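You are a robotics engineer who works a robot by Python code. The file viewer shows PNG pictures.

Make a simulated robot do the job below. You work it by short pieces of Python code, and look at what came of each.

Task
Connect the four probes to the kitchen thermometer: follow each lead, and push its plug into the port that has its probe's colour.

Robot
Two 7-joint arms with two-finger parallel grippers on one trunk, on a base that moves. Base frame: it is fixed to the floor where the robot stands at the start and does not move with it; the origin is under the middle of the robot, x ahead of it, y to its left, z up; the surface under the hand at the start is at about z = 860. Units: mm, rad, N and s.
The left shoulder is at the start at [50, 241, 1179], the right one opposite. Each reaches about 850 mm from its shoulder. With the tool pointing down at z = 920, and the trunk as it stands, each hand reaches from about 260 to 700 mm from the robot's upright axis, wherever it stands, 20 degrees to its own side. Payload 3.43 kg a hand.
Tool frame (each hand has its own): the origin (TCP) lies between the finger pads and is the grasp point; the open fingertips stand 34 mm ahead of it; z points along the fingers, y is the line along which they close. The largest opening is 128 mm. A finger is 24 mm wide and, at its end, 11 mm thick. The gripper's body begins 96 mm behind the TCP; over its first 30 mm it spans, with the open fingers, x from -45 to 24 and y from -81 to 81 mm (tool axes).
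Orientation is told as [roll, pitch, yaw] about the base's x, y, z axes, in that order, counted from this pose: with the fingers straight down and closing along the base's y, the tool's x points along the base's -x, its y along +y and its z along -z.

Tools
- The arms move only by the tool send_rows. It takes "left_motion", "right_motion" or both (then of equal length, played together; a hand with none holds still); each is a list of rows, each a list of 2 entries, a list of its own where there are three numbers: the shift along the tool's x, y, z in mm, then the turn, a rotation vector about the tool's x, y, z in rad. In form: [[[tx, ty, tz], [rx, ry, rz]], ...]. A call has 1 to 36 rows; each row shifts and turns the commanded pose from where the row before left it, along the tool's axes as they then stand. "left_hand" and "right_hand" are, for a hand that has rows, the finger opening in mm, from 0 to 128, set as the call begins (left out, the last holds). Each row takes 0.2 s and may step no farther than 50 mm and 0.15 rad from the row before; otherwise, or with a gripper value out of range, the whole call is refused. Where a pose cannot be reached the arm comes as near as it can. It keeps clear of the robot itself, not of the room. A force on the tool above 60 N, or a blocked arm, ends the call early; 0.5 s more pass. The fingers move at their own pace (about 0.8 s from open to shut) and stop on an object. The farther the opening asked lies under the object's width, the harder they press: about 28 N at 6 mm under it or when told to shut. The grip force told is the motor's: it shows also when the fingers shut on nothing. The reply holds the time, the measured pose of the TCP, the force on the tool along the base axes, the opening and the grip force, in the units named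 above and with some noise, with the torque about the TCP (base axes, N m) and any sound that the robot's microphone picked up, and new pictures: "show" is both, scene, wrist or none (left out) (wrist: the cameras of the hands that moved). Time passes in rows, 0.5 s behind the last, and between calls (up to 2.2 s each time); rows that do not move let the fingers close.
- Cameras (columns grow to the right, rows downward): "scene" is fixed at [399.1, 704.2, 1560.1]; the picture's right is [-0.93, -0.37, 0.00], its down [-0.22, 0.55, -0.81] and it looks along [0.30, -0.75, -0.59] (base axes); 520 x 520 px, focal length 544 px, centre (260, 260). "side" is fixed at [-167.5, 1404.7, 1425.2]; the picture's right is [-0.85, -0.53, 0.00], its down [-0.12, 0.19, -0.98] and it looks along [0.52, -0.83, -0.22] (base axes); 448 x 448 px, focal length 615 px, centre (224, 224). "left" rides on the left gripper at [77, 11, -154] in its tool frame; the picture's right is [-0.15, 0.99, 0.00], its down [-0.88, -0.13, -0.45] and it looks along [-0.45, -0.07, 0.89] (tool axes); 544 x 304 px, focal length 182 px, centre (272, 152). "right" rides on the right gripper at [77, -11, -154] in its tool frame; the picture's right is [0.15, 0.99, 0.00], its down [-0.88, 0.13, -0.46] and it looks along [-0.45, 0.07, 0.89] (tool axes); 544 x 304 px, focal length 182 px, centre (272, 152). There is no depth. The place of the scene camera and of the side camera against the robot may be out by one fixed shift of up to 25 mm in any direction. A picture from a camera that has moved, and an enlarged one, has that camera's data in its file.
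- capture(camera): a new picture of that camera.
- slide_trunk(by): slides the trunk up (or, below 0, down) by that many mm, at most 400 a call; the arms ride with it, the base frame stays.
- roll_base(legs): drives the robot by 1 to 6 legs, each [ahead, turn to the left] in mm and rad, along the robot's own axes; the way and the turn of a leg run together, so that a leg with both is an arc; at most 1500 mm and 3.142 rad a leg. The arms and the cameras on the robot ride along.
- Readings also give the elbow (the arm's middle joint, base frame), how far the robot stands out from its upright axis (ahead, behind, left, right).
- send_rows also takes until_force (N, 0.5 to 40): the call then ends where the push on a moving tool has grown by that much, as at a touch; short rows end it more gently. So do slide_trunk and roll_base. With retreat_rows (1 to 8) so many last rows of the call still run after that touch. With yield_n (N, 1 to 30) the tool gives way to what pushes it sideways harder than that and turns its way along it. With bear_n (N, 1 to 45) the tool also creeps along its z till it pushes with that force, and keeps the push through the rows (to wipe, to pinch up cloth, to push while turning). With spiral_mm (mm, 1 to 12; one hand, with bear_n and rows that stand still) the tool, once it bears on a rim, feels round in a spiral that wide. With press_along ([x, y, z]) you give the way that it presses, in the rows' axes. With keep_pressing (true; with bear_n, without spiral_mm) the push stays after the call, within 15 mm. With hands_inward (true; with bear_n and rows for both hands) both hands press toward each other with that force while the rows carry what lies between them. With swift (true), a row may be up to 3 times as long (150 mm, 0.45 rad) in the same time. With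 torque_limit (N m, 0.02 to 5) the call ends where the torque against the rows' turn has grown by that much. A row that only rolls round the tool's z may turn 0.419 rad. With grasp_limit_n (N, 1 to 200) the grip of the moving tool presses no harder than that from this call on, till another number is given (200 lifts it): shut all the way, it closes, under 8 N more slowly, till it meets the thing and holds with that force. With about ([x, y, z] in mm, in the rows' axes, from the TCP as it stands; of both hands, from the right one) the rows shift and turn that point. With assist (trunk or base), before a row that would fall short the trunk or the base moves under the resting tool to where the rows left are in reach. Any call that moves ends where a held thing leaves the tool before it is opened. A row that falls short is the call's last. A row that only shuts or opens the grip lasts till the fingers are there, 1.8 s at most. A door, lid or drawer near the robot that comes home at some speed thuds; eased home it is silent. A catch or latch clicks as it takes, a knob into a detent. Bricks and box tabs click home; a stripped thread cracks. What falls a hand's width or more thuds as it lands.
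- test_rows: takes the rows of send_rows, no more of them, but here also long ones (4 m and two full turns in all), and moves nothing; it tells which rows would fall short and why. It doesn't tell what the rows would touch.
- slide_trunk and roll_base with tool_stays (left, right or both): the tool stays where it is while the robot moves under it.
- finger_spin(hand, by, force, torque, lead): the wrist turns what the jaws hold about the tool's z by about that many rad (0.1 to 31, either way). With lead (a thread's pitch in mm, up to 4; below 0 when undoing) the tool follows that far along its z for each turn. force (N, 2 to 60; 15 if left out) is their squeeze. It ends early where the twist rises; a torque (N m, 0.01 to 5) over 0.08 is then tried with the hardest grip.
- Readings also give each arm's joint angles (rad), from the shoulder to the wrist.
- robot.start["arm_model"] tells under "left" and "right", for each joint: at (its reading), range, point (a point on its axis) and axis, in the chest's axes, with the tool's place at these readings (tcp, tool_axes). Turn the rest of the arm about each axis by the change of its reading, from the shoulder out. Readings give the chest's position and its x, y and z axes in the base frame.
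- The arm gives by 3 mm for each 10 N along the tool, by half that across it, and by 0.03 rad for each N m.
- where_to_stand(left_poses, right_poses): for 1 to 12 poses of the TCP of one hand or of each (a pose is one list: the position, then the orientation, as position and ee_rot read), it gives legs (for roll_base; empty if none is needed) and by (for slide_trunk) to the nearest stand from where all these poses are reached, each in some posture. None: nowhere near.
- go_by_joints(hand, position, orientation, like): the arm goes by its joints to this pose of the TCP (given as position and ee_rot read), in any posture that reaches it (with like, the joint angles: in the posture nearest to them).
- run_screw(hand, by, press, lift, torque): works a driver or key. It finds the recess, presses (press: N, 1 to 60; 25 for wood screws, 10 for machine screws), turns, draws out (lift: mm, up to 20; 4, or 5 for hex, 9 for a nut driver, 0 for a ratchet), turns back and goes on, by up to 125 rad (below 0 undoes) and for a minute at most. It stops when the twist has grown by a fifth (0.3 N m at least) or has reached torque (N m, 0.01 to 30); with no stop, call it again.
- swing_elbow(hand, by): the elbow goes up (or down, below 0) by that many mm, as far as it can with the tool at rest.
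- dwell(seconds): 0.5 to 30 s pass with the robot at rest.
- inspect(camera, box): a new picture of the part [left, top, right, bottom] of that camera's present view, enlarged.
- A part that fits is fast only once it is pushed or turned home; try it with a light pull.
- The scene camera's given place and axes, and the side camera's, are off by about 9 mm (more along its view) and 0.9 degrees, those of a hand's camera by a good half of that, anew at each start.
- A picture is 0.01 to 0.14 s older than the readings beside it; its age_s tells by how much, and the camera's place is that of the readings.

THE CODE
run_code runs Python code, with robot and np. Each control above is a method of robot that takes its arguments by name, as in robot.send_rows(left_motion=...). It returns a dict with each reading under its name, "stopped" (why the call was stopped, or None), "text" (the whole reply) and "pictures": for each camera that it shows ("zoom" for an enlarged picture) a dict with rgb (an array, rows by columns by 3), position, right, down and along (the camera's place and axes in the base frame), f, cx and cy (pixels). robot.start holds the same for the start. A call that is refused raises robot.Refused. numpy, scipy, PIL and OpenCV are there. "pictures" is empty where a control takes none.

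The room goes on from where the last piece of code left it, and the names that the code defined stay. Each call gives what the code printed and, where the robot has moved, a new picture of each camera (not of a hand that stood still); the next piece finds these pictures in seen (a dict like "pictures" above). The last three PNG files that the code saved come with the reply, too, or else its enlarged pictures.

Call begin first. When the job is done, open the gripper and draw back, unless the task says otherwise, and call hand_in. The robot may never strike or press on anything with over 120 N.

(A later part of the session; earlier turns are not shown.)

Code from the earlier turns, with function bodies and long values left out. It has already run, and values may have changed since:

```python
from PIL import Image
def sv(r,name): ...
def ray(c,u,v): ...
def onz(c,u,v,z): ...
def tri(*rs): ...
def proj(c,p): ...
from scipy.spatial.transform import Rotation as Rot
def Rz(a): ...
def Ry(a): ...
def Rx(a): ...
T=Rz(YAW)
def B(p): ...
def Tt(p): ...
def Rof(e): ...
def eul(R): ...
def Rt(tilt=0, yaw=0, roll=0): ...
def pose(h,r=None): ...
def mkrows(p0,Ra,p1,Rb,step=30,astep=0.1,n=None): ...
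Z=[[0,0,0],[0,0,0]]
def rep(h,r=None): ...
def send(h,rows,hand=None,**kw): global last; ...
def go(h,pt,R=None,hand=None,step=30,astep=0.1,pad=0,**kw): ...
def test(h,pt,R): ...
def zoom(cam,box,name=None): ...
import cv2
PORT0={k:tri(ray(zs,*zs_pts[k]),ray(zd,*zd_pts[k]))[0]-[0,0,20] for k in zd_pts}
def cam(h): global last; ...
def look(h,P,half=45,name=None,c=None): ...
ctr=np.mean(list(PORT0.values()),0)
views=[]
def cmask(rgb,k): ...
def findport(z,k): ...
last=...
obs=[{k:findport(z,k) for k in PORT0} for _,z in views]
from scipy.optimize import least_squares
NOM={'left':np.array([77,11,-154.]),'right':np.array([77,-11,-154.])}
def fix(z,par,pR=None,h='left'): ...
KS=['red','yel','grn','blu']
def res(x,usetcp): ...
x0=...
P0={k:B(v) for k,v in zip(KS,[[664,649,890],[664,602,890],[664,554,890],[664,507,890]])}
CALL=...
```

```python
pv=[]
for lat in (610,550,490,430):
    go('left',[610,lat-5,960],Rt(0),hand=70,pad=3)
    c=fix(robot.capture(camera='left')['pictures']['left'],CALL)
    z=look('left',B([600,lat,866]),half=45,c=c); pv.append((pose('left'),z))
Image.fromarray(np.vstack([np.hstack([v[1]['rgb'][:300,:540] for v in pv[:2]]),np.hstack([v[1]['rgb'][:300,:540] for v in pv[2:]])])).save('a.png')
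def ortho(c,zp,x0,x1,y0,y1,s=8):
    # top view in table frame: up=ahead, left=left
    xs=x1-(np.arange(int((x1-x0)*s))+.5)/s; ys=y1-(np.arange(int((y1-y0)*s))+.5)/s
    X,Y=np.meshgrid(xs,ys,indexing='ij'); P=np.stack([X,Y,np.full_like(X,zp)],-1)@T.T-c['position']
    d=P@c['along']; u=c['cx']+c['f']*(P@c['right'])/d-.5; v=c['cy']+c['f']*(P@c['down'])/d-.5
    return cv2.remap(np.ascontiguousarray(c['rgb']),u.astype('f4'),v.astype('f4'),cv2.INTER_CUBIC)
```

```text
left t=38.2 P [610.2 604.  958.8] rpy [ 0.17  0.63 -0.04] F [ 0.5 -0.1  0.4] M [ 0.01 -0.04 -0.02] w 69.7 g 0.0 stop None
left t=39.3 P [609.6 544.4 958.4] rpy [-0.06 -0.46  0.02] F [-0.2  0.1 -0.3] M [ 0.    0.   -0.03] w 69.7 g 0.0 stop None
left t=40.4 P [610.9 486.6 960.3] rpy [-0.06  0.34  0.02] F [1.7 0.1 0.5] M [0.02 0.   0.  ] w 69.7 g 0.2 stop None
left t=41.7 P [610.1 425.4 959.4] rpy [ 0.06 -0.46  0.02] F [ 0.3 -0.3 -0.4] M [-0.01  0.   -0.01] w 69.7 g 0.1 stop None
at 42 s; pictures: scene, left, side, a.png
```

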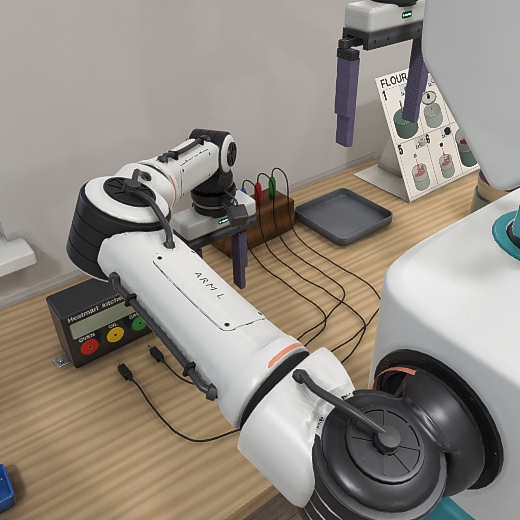

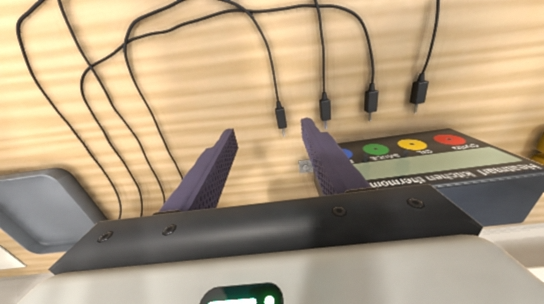

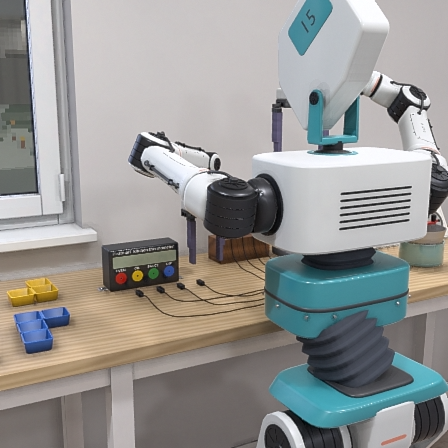

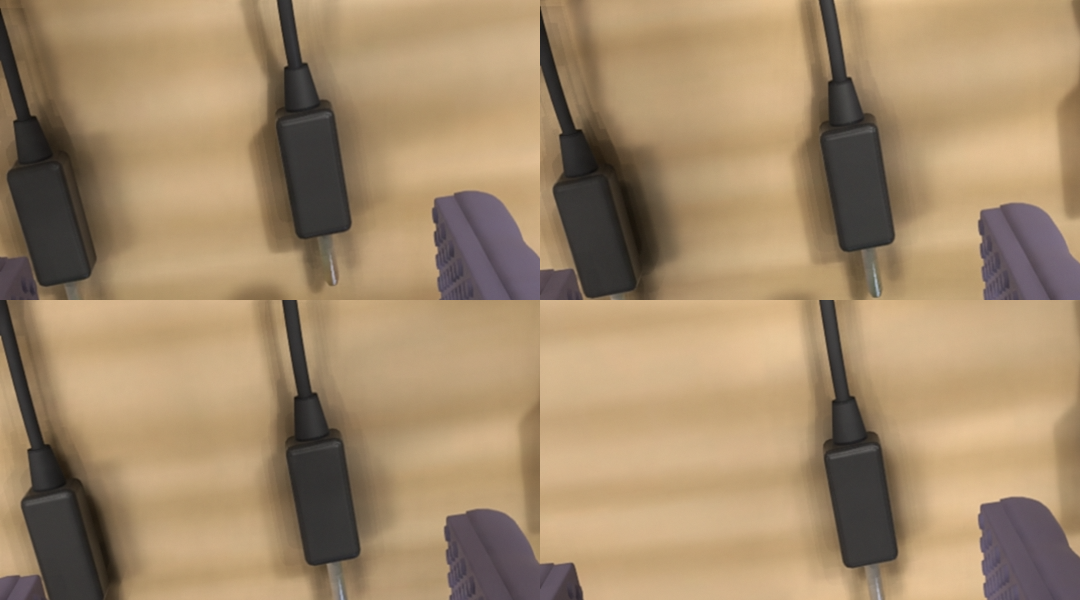

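```python
c=[fix(z,CALL) for _,z in pv]
for a,b in [((8,172),(281,130)),((62,166),(336,124)),((88,278),(355,242)),((39,286),(300,250))]:
    p,e=tri(ray(c[0],*a),ray(c[1],*b)); print(Tt(p),e)
for a,b in [((14,184),(287,147)),((68,178),(342,141)),((96,290),(360,256))]:
    p,e=tri(ray(c[1],*a),ray(c[2],*b)); print(Tt(p),e)
def grid(im,x0,x1,y0,y1,s,st=10):
    im=im.copy(); ov=im.copy()
    for x in range(int(np.ceil(x0/st)*st),int(x1)+1,st):
        v=int(round((x1-x)*s)); cv2.line(ov,(0,v),(im.shape[1],v),(0,255,255),1); cv2.putText(im,str(x),(2,v-2),0,0.4,(255,0,0),1);cv2.putText(ov,str(x),(2,v-2),0,0.4,(255,0,0),1)
    for y in range(int(np.ceil(y0/st)*st),int(y1)+1,st):
        u=int(round((y1-y)*s)); cv2.line(ov,(u,0),(u,im.shape[0]),(0,255,255),1); cv2.putText(im,str(y),(u+2,12),0,0.4,(255,0,0),1);cv2.putText(ov,str(y),(u+2,12),0,0.4,(255,0,0),1)
    return cv2.addWeighted(im,0.6,ov,0.4,0)
def top(c,zp,x0,x1,y0,y1,s=8,st=10): return grid(ortho(c,zp,x0,x1,y0,y1,s),x0,x1,y0,y1,s,st)
Image.fromarray(np.hstack([top(ci,874,570,640,l-15,l+15) for ci,l in zip(c,(613,550,490,428))])).save('a.png')
```

```text
[594.399 552.277 868.477] [0.01088515167839336, 0.01088515167841549]
[594.911 564.281 868.258] [0.016067299338763694, 0.016067299338682933]
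[620.076 565.299 873.069] [0.3797878563975383, 0.37978785639741264]
[621.679 552.838 868.774] [0.3162805222639216, 0.316280522263911]
[596.661 493.241 873.254] [0.28960069591245713, 0.28960069591253684]
[597.126 505.109 873.1  ] [0.28916989282287464, 0.2891698928229659]
[622.454 506.09  875.685] [0.258620958052192, 0.2586209580522484]
at 42 s; pictures: a.png
```

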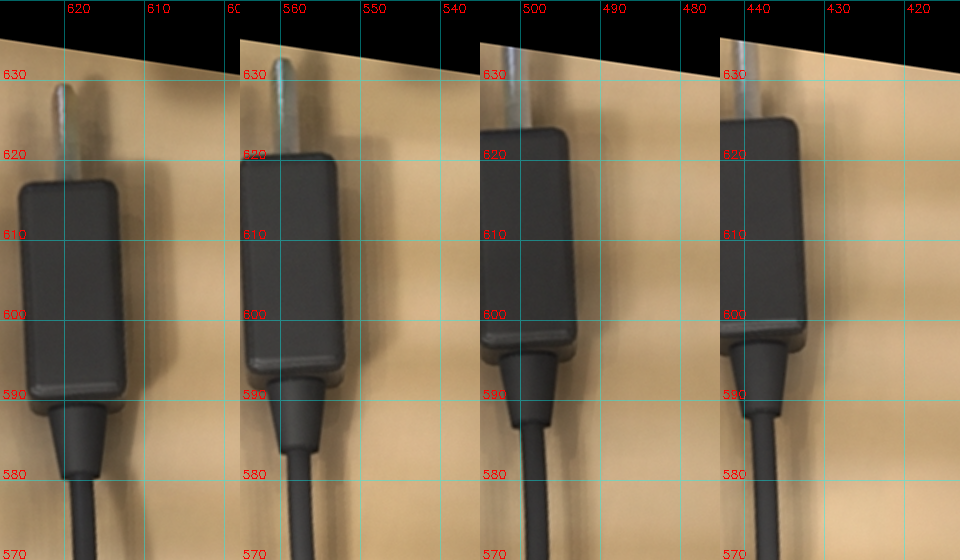

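```python
go('left',[590,590,960],Rt(0),hand=40,pad=1)
print(test('right',[570,280,1000],Rt(55,75)))
go('right',[560,260,1080],Rt(55,75),hand=128)
print(Tt(last['right_elbow']),last['right_joint angles'])
```

```text
left t=43.5 P [590.2 590.  961.6] rpy [-0.17  0.06 -0.04] F [-0.  -0.6 -0.2] M [ 0.01  0.02 -0.03] w 40.0 g 0.0 stop None
right hand would fall short: row 9, 10, 11, 12 (row 9: joint 7 at its end (1 is at the shoulder); short by 10.0 mm and 0.052 rad; another posture of the arm reaches the last pose; with assist the robot looks for a place from which the rows are in reach)
right t=46.7 P [ 539.2  248.2 1125.4] rpy [  9.85 -40.39  48.61] F [-0.7  1.  -0.2] M [0. 0. 0.] w 128.0 g 0.0 stop None
[ 332.877  -77.742 1106.9  ] [1.19, 0.777, -0.634, 1.944, -1.552, 1.559, -3.012]
at 47 s; pictures: scene, right, left, side
```

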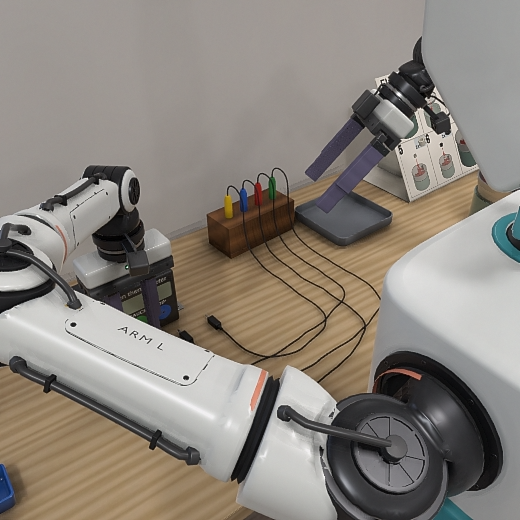

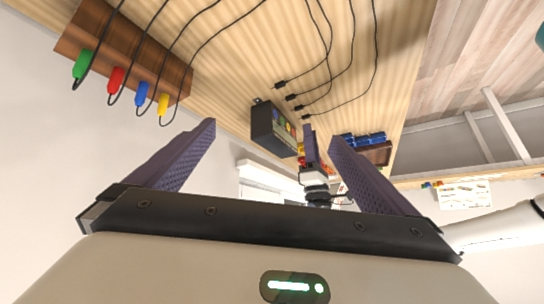

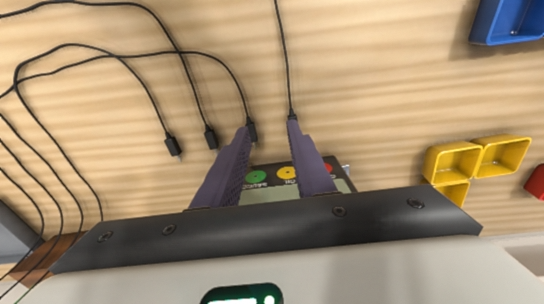

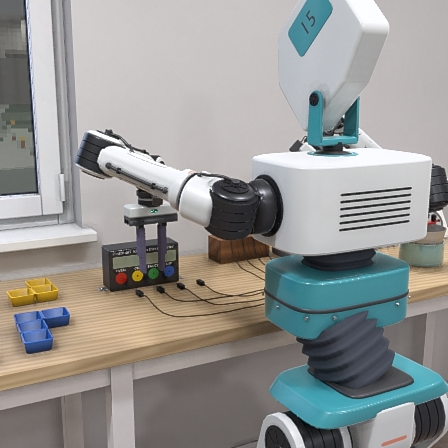

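```python
AM=robot.start['arm_model']
def fk(h,q,r=None):
    r=r or last; m=AM[h]; M=np.eye(4); pts=[]
    for i in range(7):
        a=np.array(m['axis'][i]); a/=np.linalg.norm(a); p=np.array(m['point'][i]); pts.append(M[:3,:3]@p+M[:3,3])
        Ri=Rot.from_rotvec(a*(q[i]-m['at'][i])).as_matrix(); Mi=np.eye(4); Mi[:3,:3]=Ri; Mi[:3,3]=p-Ri@p; M=M@Mi
    C=np.array(r['chest axes']).T; c0=np.array(r['chest position'])
    return c0+C@(M[:3,:3]@m['tcp']+M[:3,3]),C@M[:3,:3]@np.array(m['tool_axes']).T,[c0+C@p for p in pts]
p,R,pts=fk('right',last['right_joint angles']); print(Tt(p),[Tt(x).round() for x in pts])
def ik(h,pt,R,q0,ez):
    def f(q):
        p,Rq,pts=fk(h,q); return np.r_[p-B(pt),200*Rot.from_matrix(R.T@Rq).as_rotvec(),0.1*(pts[3][2]-ez)]
    s=least_squares(f,q0); return s.x,Tt(fk(h,s.x)[2][3]).round(),round(s.cost,2)
for ez in (1050,1150,1250,1330):
    for pt,R,n in (([590,300,945],Rt(55,80),'below55'),([590,300,945],Rt(45,70),'below45')):
        print(ez,n,ik('right',pt,R,last['right_joint angles'],ez))
```

```text
[ 539.316  247.415 1124.966] [array([ 115.,  197., 1178.]), array([ 115.,  133., 1178.]), array([ 176.,   67., 1154.]), array([ 333.,  -76., 1108.]), array([ 389.,  -24., 1170.]), array([ 470.,  108., 1302.]), array([ 486.,  141., 1261.])]
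1050 below55 (array([ 0.955,  0.752, -0.994,  1.604, -1.321,  0.994, -4.013]), array([ 315.,  -67., 1050.]), np.float64(0.0))
1050 below45 (array([ 0.967,  0.725, -0.962,  1.743, -1.672,  1.08 , -3.577]), array([ 321.,  -61., 1050.]), np.float64(0.0))
1150 below55 (array([ 1.457,  0.831, -1.718,  1.604, -0.802,  0.669, -4.256]), array([ 336.,  -83., 1150.]), np.float64(0.0))
1150 below45 (array([ 1.448,  0.827, -1.618,  1.743, -1.353,  0.714, -3.604]), array([ 337.,  -82., 1150.]), np.float64(0.0))
1250 below55 (array([ 1.912,  0.644, -2.418,  1.604,  0.135,  0.533, -4.925]), array([ 361.,  -43., 1250.]), np.float64(0.0))
1250 below45 (array([ 1.914,  0.693, -2.262,  1.743, -0.738,  0.387, -3.96 ]), array([ 353.,  -54., 1250.]), np.float64(0.0))
1330 below55 (array([ 2.139,  0.043, -3.169,  1.604,  1.322,  0.995, -5.636]), array([ 386.,  119., 1328.]), np.float64(0.01))
1330 below45 (array([ 2.181,  0.38 , -2.745,  1.742,  0.659,  0.369, -5.093]), array([ 363.,   24., 1330.]), np.float64(0.0))
at 47 s; pictures: none, as the robot has not moved
```

```python
q,e,_=ik('right',[540,270,1100],Rt(55,78),[1.457,0.831,-1.718,1.604,-0.802,0.669,2.03],1180); print(q,e)
last=robot.go_by_joints(hand='right',position=B([540,270,1100]).tolist(),orientation=eul(Rt(55,78)).tolist(),like=q.tolist()); rep('right'); print(last['right_joint angles'],Tt(last['right_elbow']))
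print(test('right',[590,300,950],Rt(55,80)))
```

```text
[ 1.557  1.042 -1.37   1.879 -0.987  0.934  2.486] [ 288. -125. 1180.]
right t=53.3 P [ 541.1  269.4 1100.4] rpy [  0.29 -55.12  77.83] F [ 0.1 -0.3  0. ] M [ 0.03 -0.01 -0.01] w 128.0 g 0.0 stop None
[1.525, 1.037, -1.332, 1.873, -0.998, 0.949, 2.491] [ 287.99  -122.141 1172.1  ]
every row is in reach
at 53 s; pictures: scene, right, side
```

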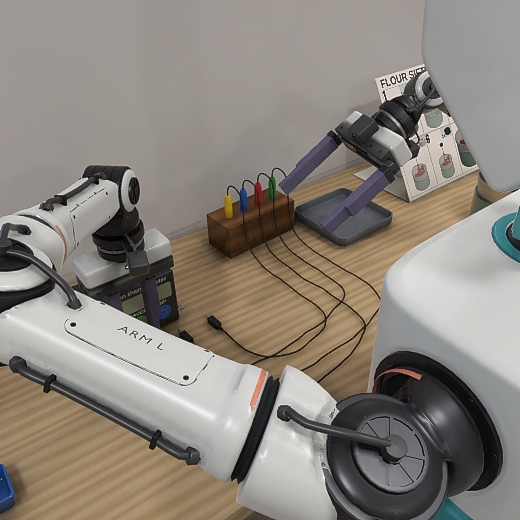

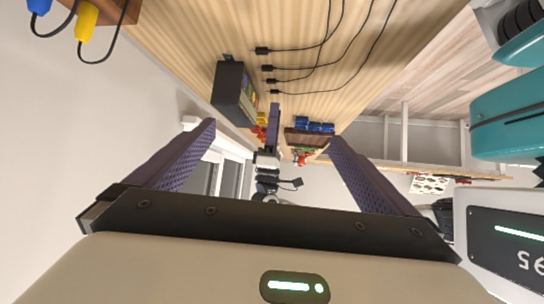

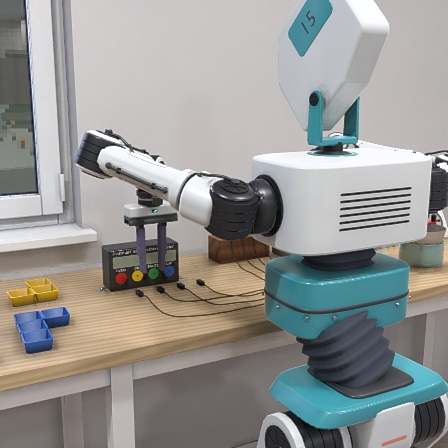

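```python
go('right',[570,370,960],Rt(55,78),pad=1)
go('left',[605,680,950],Rt(0),hand=24)
go('left',[605,680,905],Rt(0),pad=1)
p,R=pose('left')
send('left',[[[0,0,1.0],[0,0,0]]]*20,until_force=3)
zr=look('right',B([620,620,890]),half=45,name='a.png')
```

```text
right t=55.0 P [569.3 369.6 961.1] rpy [ -0.23 -54.83  78.11] F [-1.3 -0.  -0.5] M [-0.01  0.   -0.01] w 128.0 g 0.0 stop None
left t=56.2 P [603.2 678.8 949.7] rpy [-0.29  0.11  0.02] F [-0.5  0.4  0.3] M [-0.05  0.01  0.  ] w 23.6 g 0.0 stop None
left t=57.0 P [605.  681.2 906.6] rpy [ 0.29 -0.06 -0.04] F [-0.  -0.6 -0.5] M [ 0.   -0.04 -0.05] w 23.6 g 0.1 stop None
left t=60.5 P [606.1 679.6 894. ] rpy [ 0.17 -0.06  0.02] F [-0.3  0.5  0.4] M [-0.01  0.06  0.02] w 23.6 g 0.0 stop stopped in row 15 (left hand): the force on the tool changed by as much as was asked; the commanded pose now lies on the row's line, as far along as the tool got
at 60 s; pictures: scene, right, left, side, a.png
```

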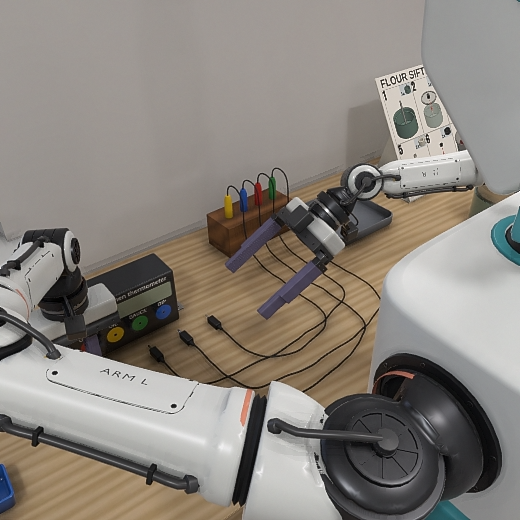

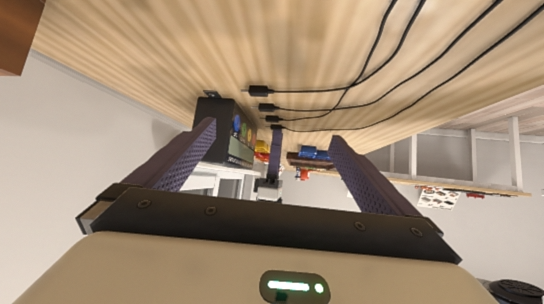

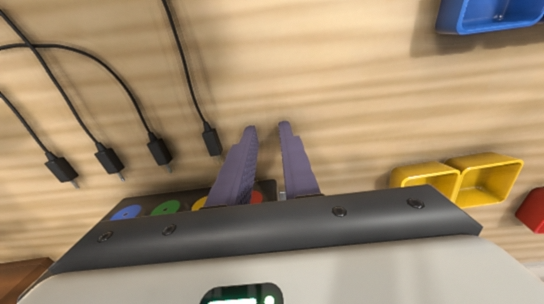

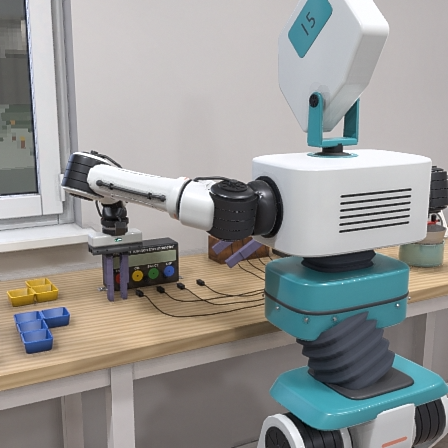

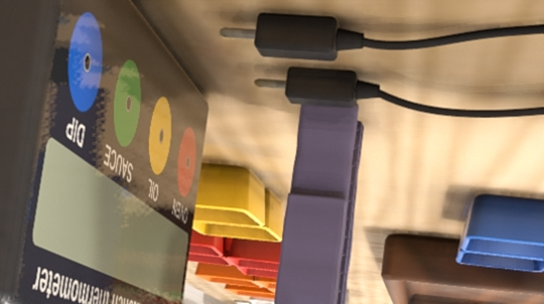

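```python
def overlay(c,pts,lines=(),sc=2):
    im=cv2.resize(np.ascontiguousarray(c['rgb']),None,fx=sc,fy=sc,interpolation=cv2.INTER_CUBIC)
    for P in pts:
        u,v=proj(c,P)*sc; cv2.circle(im,(int(round(u)),int(round(v))),2,(0,255,0),-1)
    for a,b in lines:
        cv2.line(im,tuple(int(round(x)) for x in proj(c,a)*sc),tuple(int(round(x)) for x in proj(c,b)*sc),(0,255,255),1)
    return im
go('left',[605,680,925],Rt(0),pad=2)
p,R=pose('left'); w=last['left_gripper_width']
z=zoom('left',[225,105,315,155]); c=fix(z,CALL)
L=[]
for s_ in(-1,1):
    q=[p+R@np.array([x,s_*y,34]) for x,y in ((12,w/2),(-12,w/2),(-12,w/2+11),(12,w/2+11))]
    L+=[(q[i],q[(i+1)%4]) for i in range(4)]+[(q[0],q[0]-R[:,2]*30),(q[3],q[3]-R[:,2]*30)]
Image.fromarray(overlay(c,[],L)).save('a.png')
print(R.T@(z['position']-p),R.T@(c['position']-p))
zr=look('right',B([605,680,900]),half=45,name='b.png')
zz=look('side',B([605,680,925]),half=38,name='c.png')
```

```text
left t=61.3 P [604.8 682.  925.2] rpy [ 0.17 -0.17  0.02] F [ 0.2  0.2 -0.7] M [-0.02 -0.01  0.02] w 23.6 g 0.1 stop None
[  75.936   10.639 -152.097] [  69.067    9.078 -147.712]
at 61 s; pictures: scene, left, side, a.png, b.png, c.png
```

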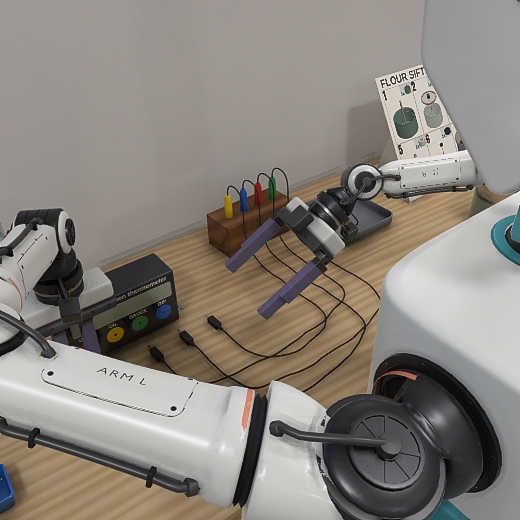

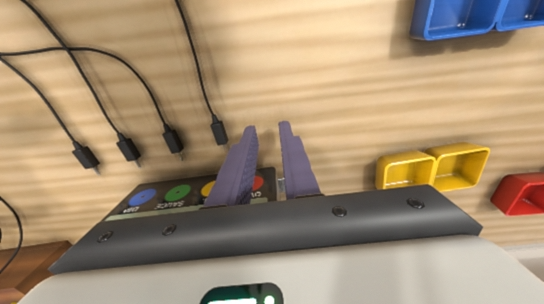

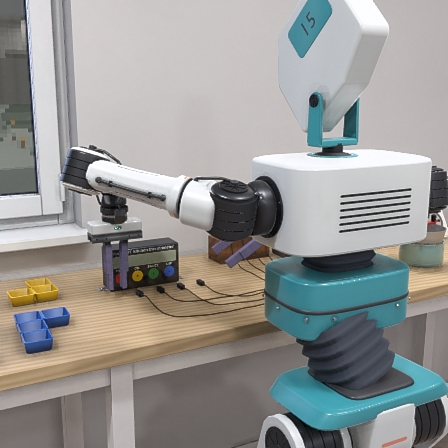

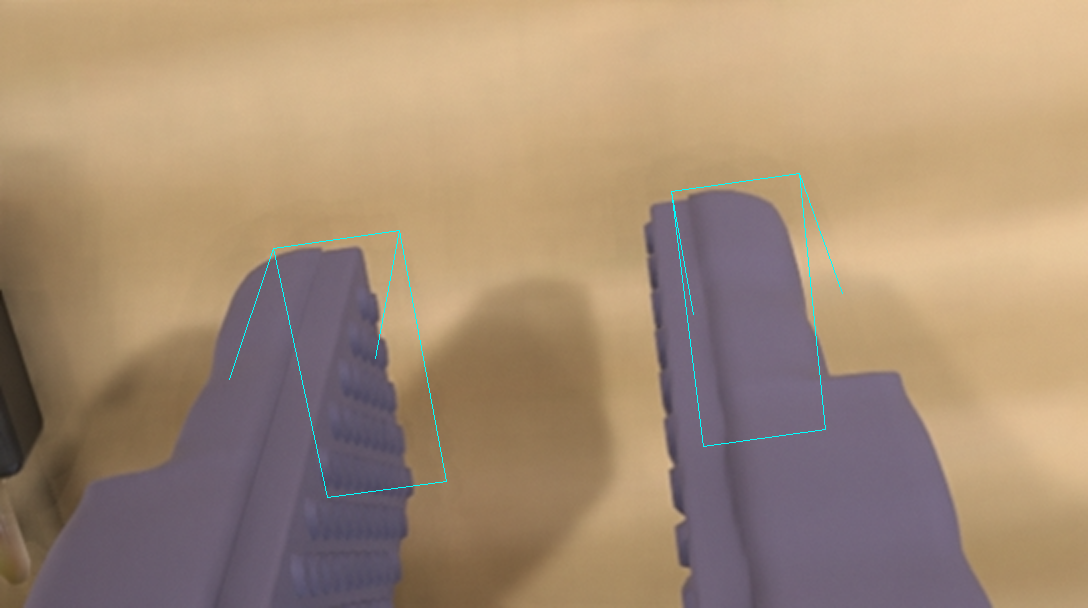

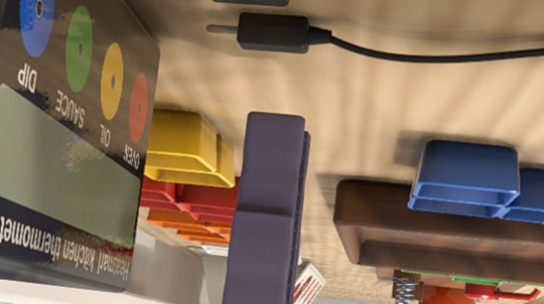

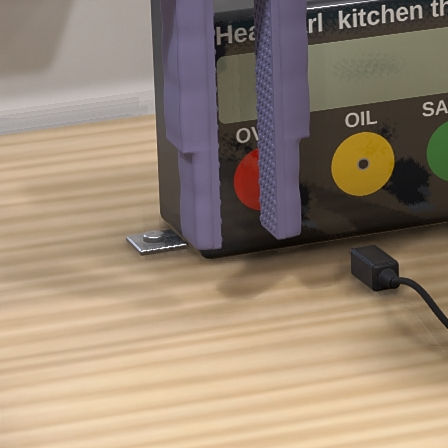

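```python
fz=[(z,w,R,[(362/2,248/2),(651/2,206/2)])]
send('left',[Z]*4,hand=128)
w2=last['left_gripper_width']
za=zoom('left',[165,110,255,160]); zb=zoom('left',[290,95,380,145])
Image.fromarray(np.hstack([za['rgb'],zb['rgb']])).save('a.png'); print(za['rgb'].shape,w2)
```

```text
left t=63.5 P [604.8 681.9 925.1] rpy [ 0.17 -0.06  0.02] F [ 0.3 -0.2 -0.6] M [-0.02  0.03 -0.01] w 127.9 g 0.1 stop None
(304, 544, 3) 127.9
at 64 s; pictures: scene, left, side, a.png
```

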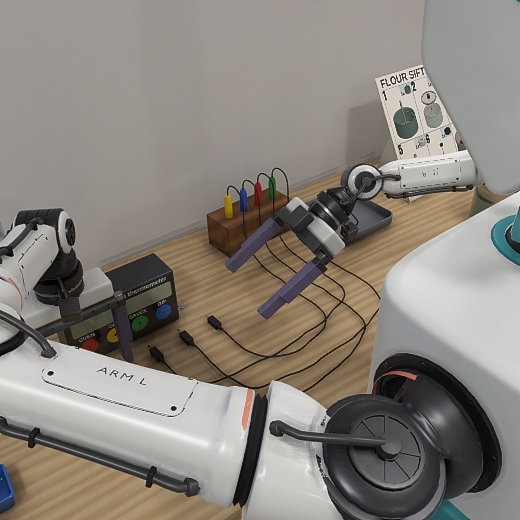

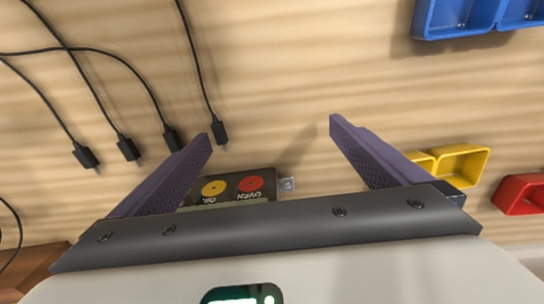

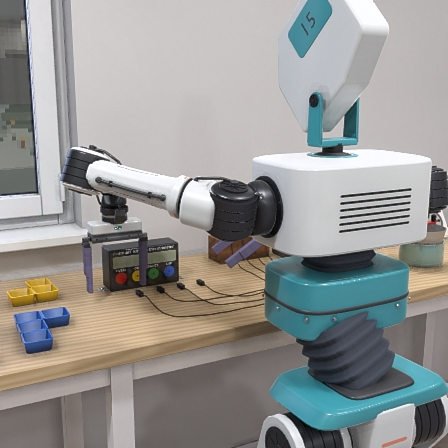

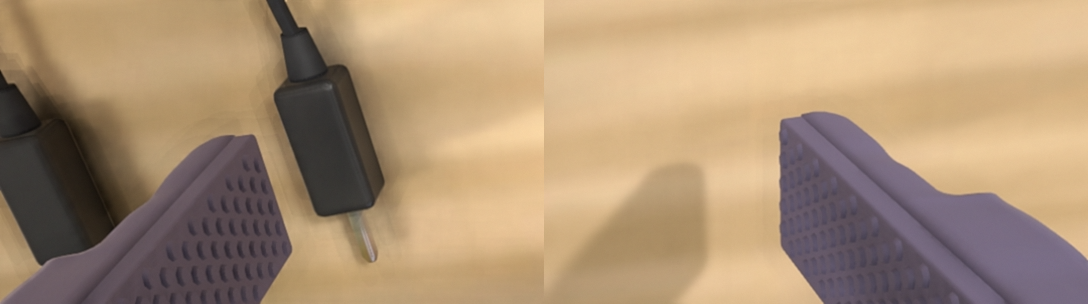

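```python
pRf=pose('left')
FO=[(fz[0][0],23.6,-1,1,(181,124)),(fz[0][0],23.6,1,1,(325.5,103)),(za,w2,-1,1,(254,135)),(za,w2,-1,-1,(292,251)),(zb,w2,1,1,(237,120)),(zb,w2,1,-1,(238,245))]
def res2(x,u):
    out=list(res(x[:18],u)); hx,b=x[18:20]
    for z_,w_,sy,sx,px in FO:
        c=fix(z_,x[:6],pRf); P=pRf[0]+pRf[1]@np.array([sx*hx,sy*(w_/2+b),34])
        out+=list(3*(proj(c,P)-px)*190/c['f'])
    return np.array(out)
for u in (0,1):
    s=least_squares(res2,np.r_[x0,12,0.8],args=(u,)); print(u,s.x[:6],s.x[6:18].reshape(4,3),s.x[18:],np.sqrt(np.mean(s.fun[:-18]**2)),(s.fun[-12:]/3).round(2))
    if u==1: CALL=s.x[:6].copy(); PORT={k:s.x[6+3*i:9+3*i].copy() for i,k in enumerate(KS)}
c=[fix(z,CALL,pR) for pR,z in pv]
Image.fromarray(np.hstack([top(ci,872,570,640,l-15,l+15) for ci,l in zip(c,(619,559,499,439))])).save('a.png')
```

```text
0 [3.399 2.953 7.281 0.001 0.003 0.001] [[664.21  650.86  894.43 ]
 [664.522 604.693 894.239]
 [664.434 558.652 894.233]
 [664.441 512.596 894.233]] [11.538  0.89 ] 0.6717041443441654 [ 0.02 -0.08  0.02 -0.05  0.06  0.15  0.09 -0.06  0.09 -0.05  0.02  0.  ]
1 [ 2.734  1.17   7.444 -0.008  0.007 -0.001] [[662.813 651.012 896.9  ]
 [663.145 605.034 896.87 ]
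 [663.464 559.098 896.668]
 [663.548 513.27  896.726]] [11.564  0.801] 0.6371879643792211 [ 0.09 -0.11 -0.    0.   -0.06 -0.02 -0.01 -0.19  0.16  0.16 -0.05  0.21]
at 64 s; pictures: a.png
```

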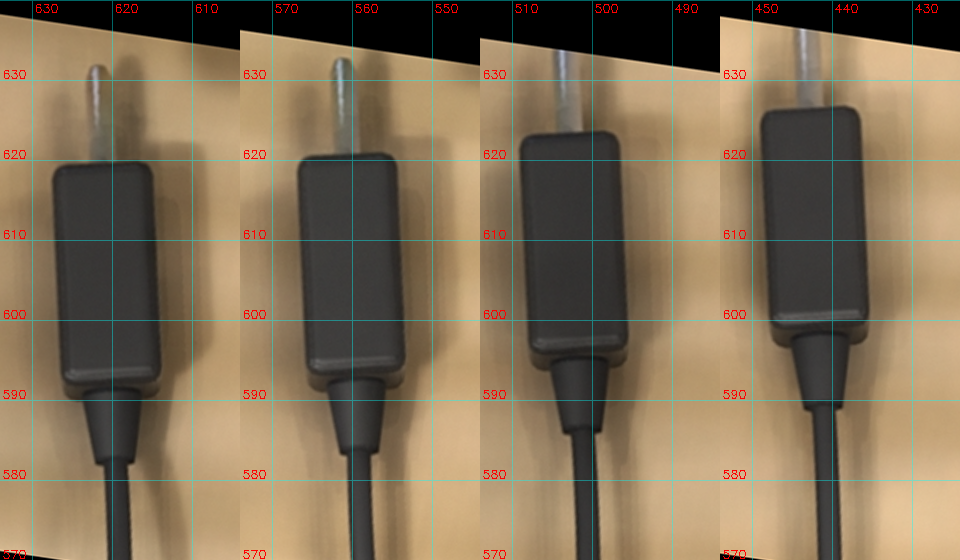

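```python
def fine(h,pt,R=None,tol=0.4,n=3,**kw):
    R=pose(h)[1] if R is None else R
    for i in range(n):
        p,Ra=pose(h)
        if np.linalg.norm(p-B(pt))<tol and Rot.from_matrix(Ra.T@R).magnitude()<0.004: break
        go(h,pt,R,step=15,pad=1,**kw)
def lcam(box=(236,104,308,168)):
    z=zoom('left',list(box)); return fix(z,CALL,pose('left'))
def ltop(zp,name=None,dx=(-25,40),dy=20,s=8):
    p,R=pose('left'); pt=Tt(p); c=lcam((226,105,316,165))
    x0,x1=round(pt[0]+dx[0]),round(pt[0]+dx[1]); y0,y1=round(pt[1]-dy),round(pt[1]+dy)
    im=top(c,zp,x0,x1,y0,y1,s)
    w=last['left_gripper_width']
    def px(P): q=Tt(P); return (int(round((y1-q[1])*s)),int(round((x1-q[0])*s)))
    for sy in(-1,1):
        cv2.line(im,px(p+R@[12,sy*w/2,34]),px(p+R@[-12,sy*w/2,34]),(255,0,255),1)
    cv2.line(im,px(p+R@[25,0,34]),px(p+R@[-40,0,34]),(255,255,0),1)
    if name: Image.fromarray(im).save(name)
    return im
go('left',[602.5,680,940],Rt(0,2.3),hand=26,pad=2)
go('left',[602.5,560,940],Rt(0,2.3),step=25)
go('left',[602.5,560,914],Rt(0,2.3),step=10,pad=1)
fine('left',[602.5,560,914],Rt(0,2.3))
ltop(872,'a.png')
zr=look('right',B([605,560,880]),half=45,name='b.png')
```

```text
left t=64.5 P [603.6 679.  940.5] rpy [0.06 0.17 2.2 ] F [-0.2 -0.7  0.7] M [-0.01 -0.02  0.01] w 26.2 g 0.1 stop None
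left t=66.0 P [602.4 558.5 940.2] rpy [0.17 0.17 2.2 ] F [-1.1  0.4  0.3] M [-0.04  0.02  0.03] w 26.2 g 0.0 stop None
left t=66.9 P [602.2 561.4 912.7] rpy [-0.29 -0.17  2.25] F [-0.5 -0.6 -0.2] M [ 0.   -0.02  0.01] w 26.2 g 0.1 stop None
left t=67.6 P [603.6 561.2 914.5] rpy [0.   0.23 2.03] F [-0.5  0.4 -0.4] M [-0.01  0.    0.02] w 26.2 g 0.0 stop None
left t=68.3 P [600.9 557.9 915. ] rpy [ 0.06 -0.29  2.54] F [-0.  -0.6 -1. ] M [-0.02 -0.01  0.  ] w 26.2 g 0.0 stop None
left t=68.8 P [601.4 560.6 913.4] rpy [ 0.   -0.29  2.43] F [ 0.1 -0.4  0.3] M [ 0.   -0.02  0.  ] w 26.2 g 0.0 stop None
at 69 s; pictures: scene, left, side, a.png, b.png
```

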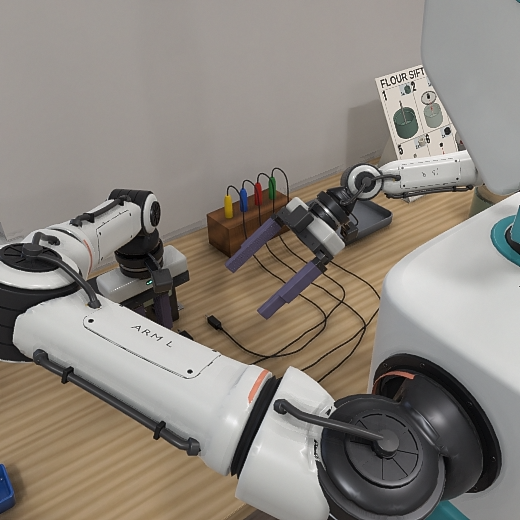

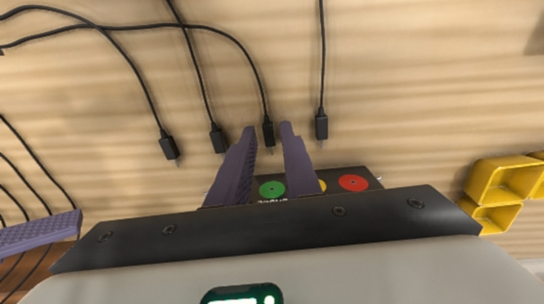

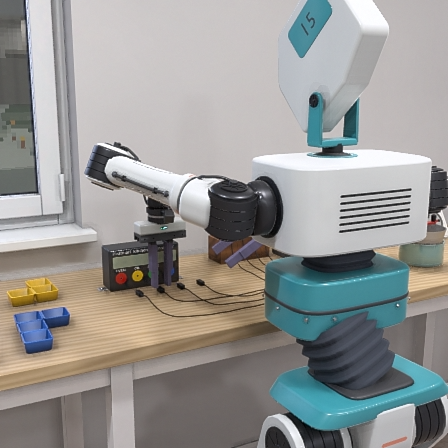

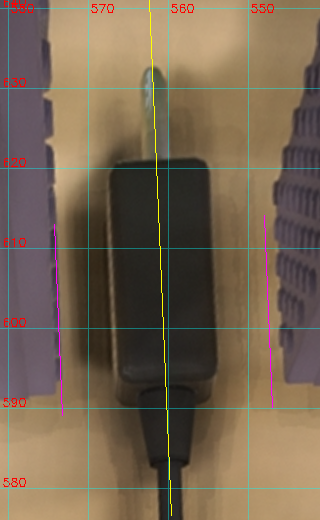

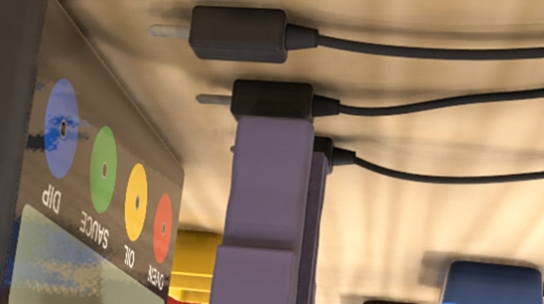

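```python
def rel(h,d,n=1,pad=0,hand=None,**kw):
    p,R=pose(h); v=(R.T@B(d)/n).tolist()
    return send(h,[[v,[0,0,0]]]*n+[Z]*pad,hand,**kw)
rel('left',[0.8,0,-17.5],n=7,pad=1,until_force=4)
ltop(872,'a.png')
zr=look('right',B([605,560,880]),half=45,name='b.png')
```

```text
left t=70.8 P [603.5 561.5 895. ] rpy [ 0.   -0.29  2.43] F [-0.5 -0.2 -0.3] M [-0.02 -0.01  0.03] w 26.2 g 0.0 stop None
at 71 s; pictures: scene, left, side, a.png, b.png
```

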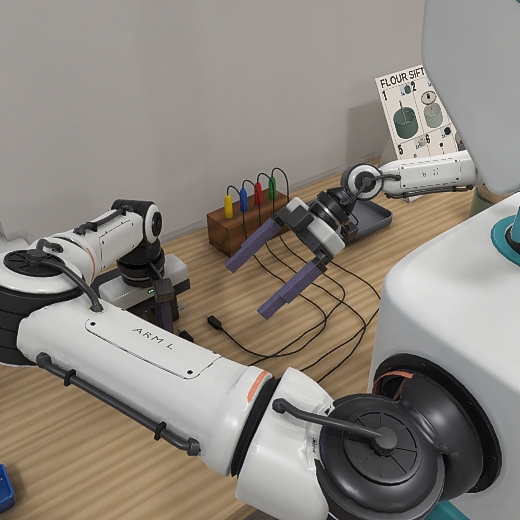

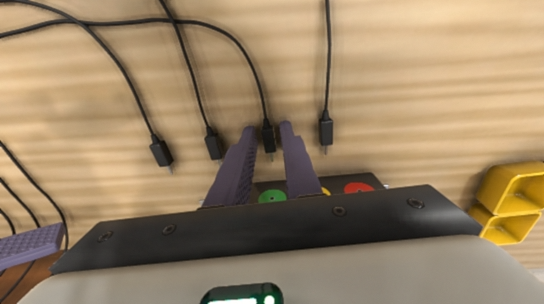

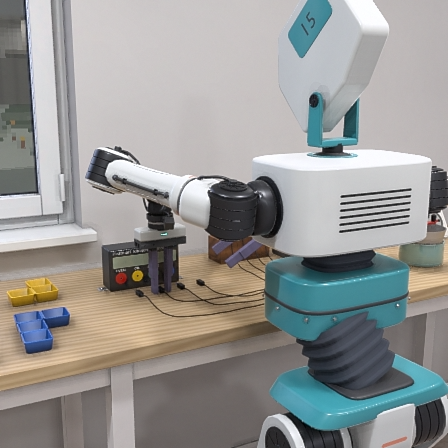

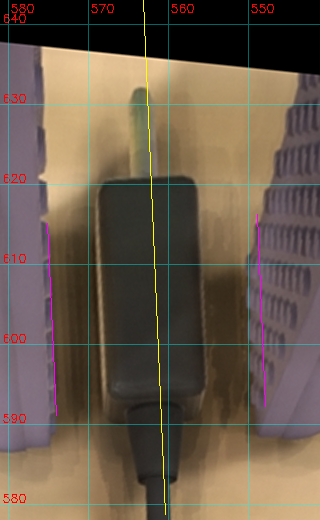

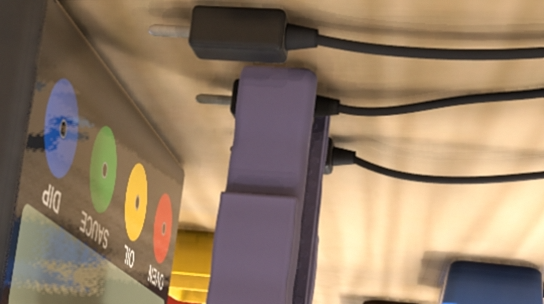

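```python
send('left',[Z]*5,hand=0)
rel('left',[0,0,10],n=2,pad=1)
rel('left',[0,0,22],n=3,pad=1)
p,R=pose('left')
ltop(Tt(p)[2]-23,'a.png',dx=(-25,65))
zr=look('right',B([620,560,895]),half=45,name='b.png')
```

```text
left t=72.4 P [603.5 561.5 894.9] rpy [ 0.   -0.29  2.43] F [-0.6  0.4 -0.4] M [ 0.04 -0.05  0.05] w 11.7 g 27.9 stop None
left t=73.2 P [602.7 561.  905.9] rpy [ 0.   -0.29  2.43] F [-0.1 -0.9  0.1] M [-0.02  0.01 -0.01] w 11.7 g 28.1 stop None
left t=74.2 P [603.4 561.2 928.3] rpy [ 0.11 -0.29  2.43] F [-0.1 -0.1  0.1] M [ 0.02 -0.02 -0.03] w 11.7 g 28.0 stop None
at 74 s; pictures: scene, left, side, a.png, b.png
```

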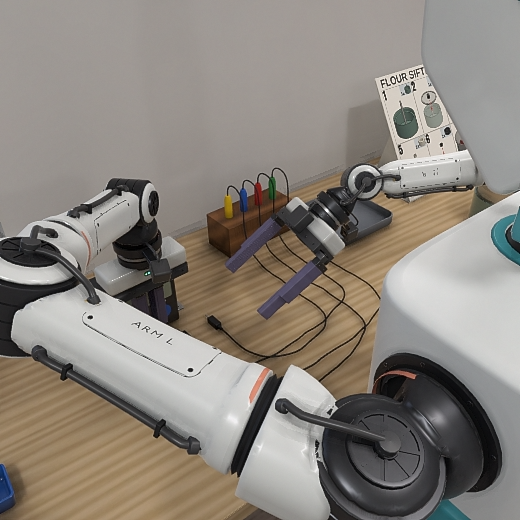

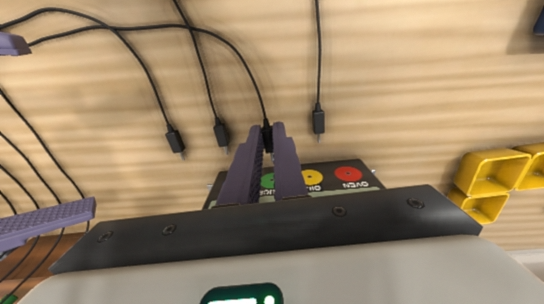

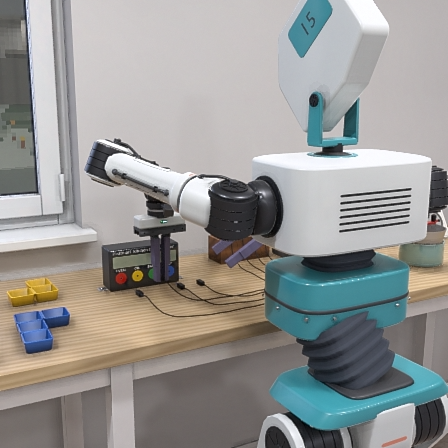

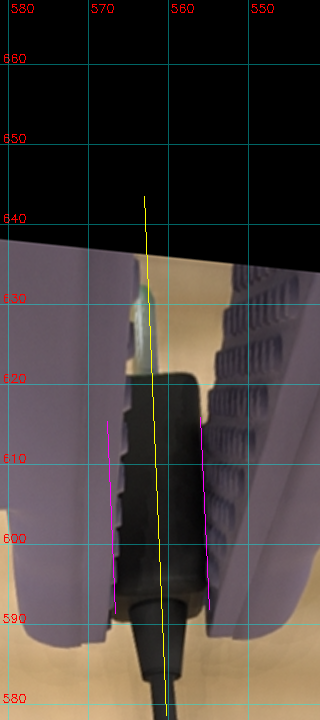

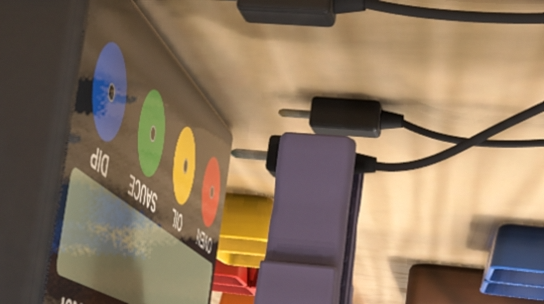

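```python
RI=Rt(0.3,0.2)
go('left',[600,668,932],RI,step=12)
go('left',[622,651,925],RI,step=10,pad=1)
print(test('right',[590,420,955],Rt(55,88)))
go('right',[590,420,955],Rt(55,88),step=15,pad=2)
print(last['right_joint angles'])
def rview(P,name=None,half=30):
    z=look('right',B(P),half=half); 
    if name: Image.fromarray(cv2.resize(z['rgb'][::-1,::-1].copy(),None,fx=1.5,fy=1.5,interpolation=cv2.INTER_CUBIC)).save(name)
    return z
def lview(name=None):
    z=zoom('left',[236,130,308,170])
    if name: Image.fromarray(cv2.resize(z['rgb'][::-1,::-1].copy(),None,fx=1.5,fy=1.5,interpolation=cv2.INTER_CUBIC)).save(name)
    return z
zl=lview('a.png'); zr=rview([645,651,895],'b.png')
```

```text
left t=76.5 P [599.3 667.1 930.3] rpy [-0.11  0.   -0.09] F [-0.9 -0.4 -0.5] M [ 0.02  0.01 -0.01] w 11.7 g 27.1 stop None
left t=77.5 P [623.5 651.6 924.9] rpy [ 0.17 -0.29  0.42] F [ 0.1 -0.6 -0.7] M [-0.   -0.01  0.01] w 11.7 g 27.7 stop None
every row is in reach
right t=78.8 P [589.2 419.6 953.5] rpy [  0.11 -55.29  88.2 ] F [0.  0.  0.6] M [-0.01 -0.01  0.03] w 128.0 g 0.1 stop None
[1.299, 0.504, -1.438, 1.431, -1.08, 0.815, 2.206]
at 79 s; pictures: scene, right, left, side, a.png, b.png
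```

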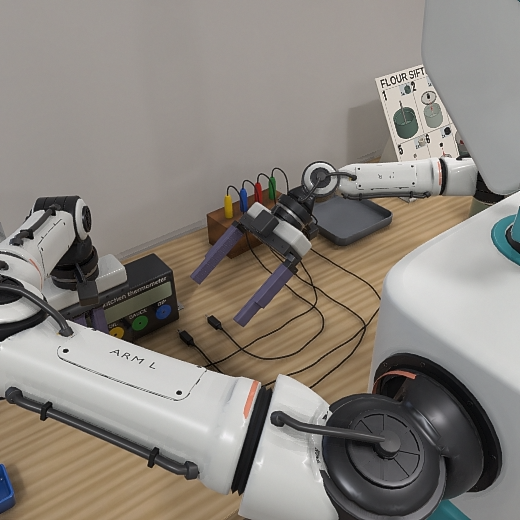

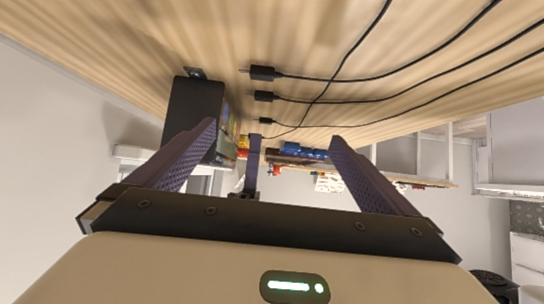

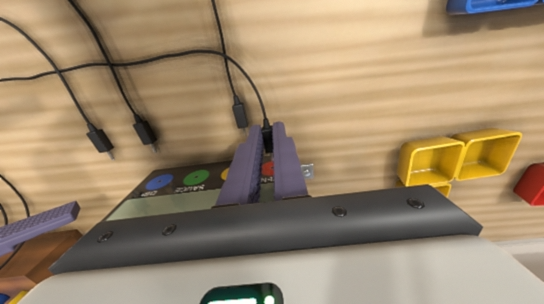

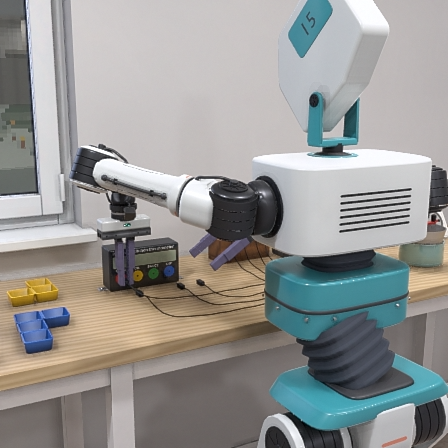

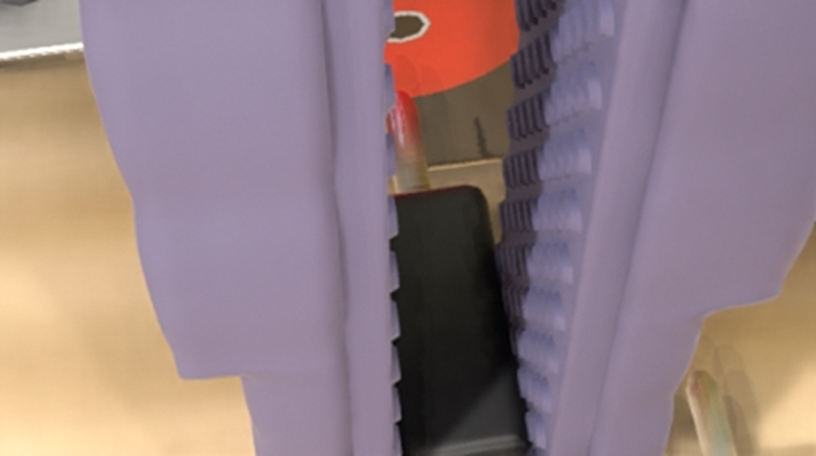

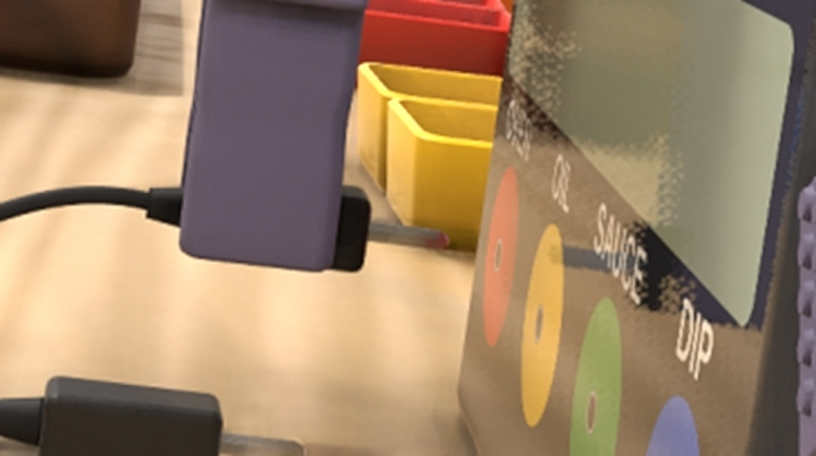

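```python
def unf(z,x,y): H,W=z['rgb'].shape[:2]; return W-x/1.5,H-y/1.5
def both(l,r_):
    cl=fix(zl,CALL,pose('left')); p,e=tri(ray(cl,*unf(zl,*l)),ray(zr,*unf(zr,*r_))); return Tt(p),np.round(e,2)
def offs(tl,tr,pl,pr):
    a,ea=both(tl,tr); b,eb=both(pl,pr); print('tip',a,ea,'port',b,eb,'d',b-a); return b-a
d=offs((403,92),(450,241),(405,26),(499,256))
print(both((411,190),(370,232)))
```

```text
tip [653.952 650.796 896.279] [1.49 1.49] port [662.223 649.484 895.229] [1.64 1.64] d [ 8.271 -1.312 -1.05 ]
(array([641.607, 651.515, 896.306]), array([2.48, 2.48]))
at 79 s; pictures: none, as the robot has not moved
```

```python
rel('left',[5.3,-1.3,-1.0],n=3,pad=2)
zl=lview('a.png'); zr=rview([650,651,895],'b.png')
```

```text
left t=79.8 P [626.6 650.6 925.6] rpy [ 0.17 -0.29  0.42] F [-0.1 -0.2 -0.4] M [-0.01  0.02 -0.01] w 11.7 g 27.8 stop None
at 80 s; pictures: scene, left, side, a.png, b.png
```

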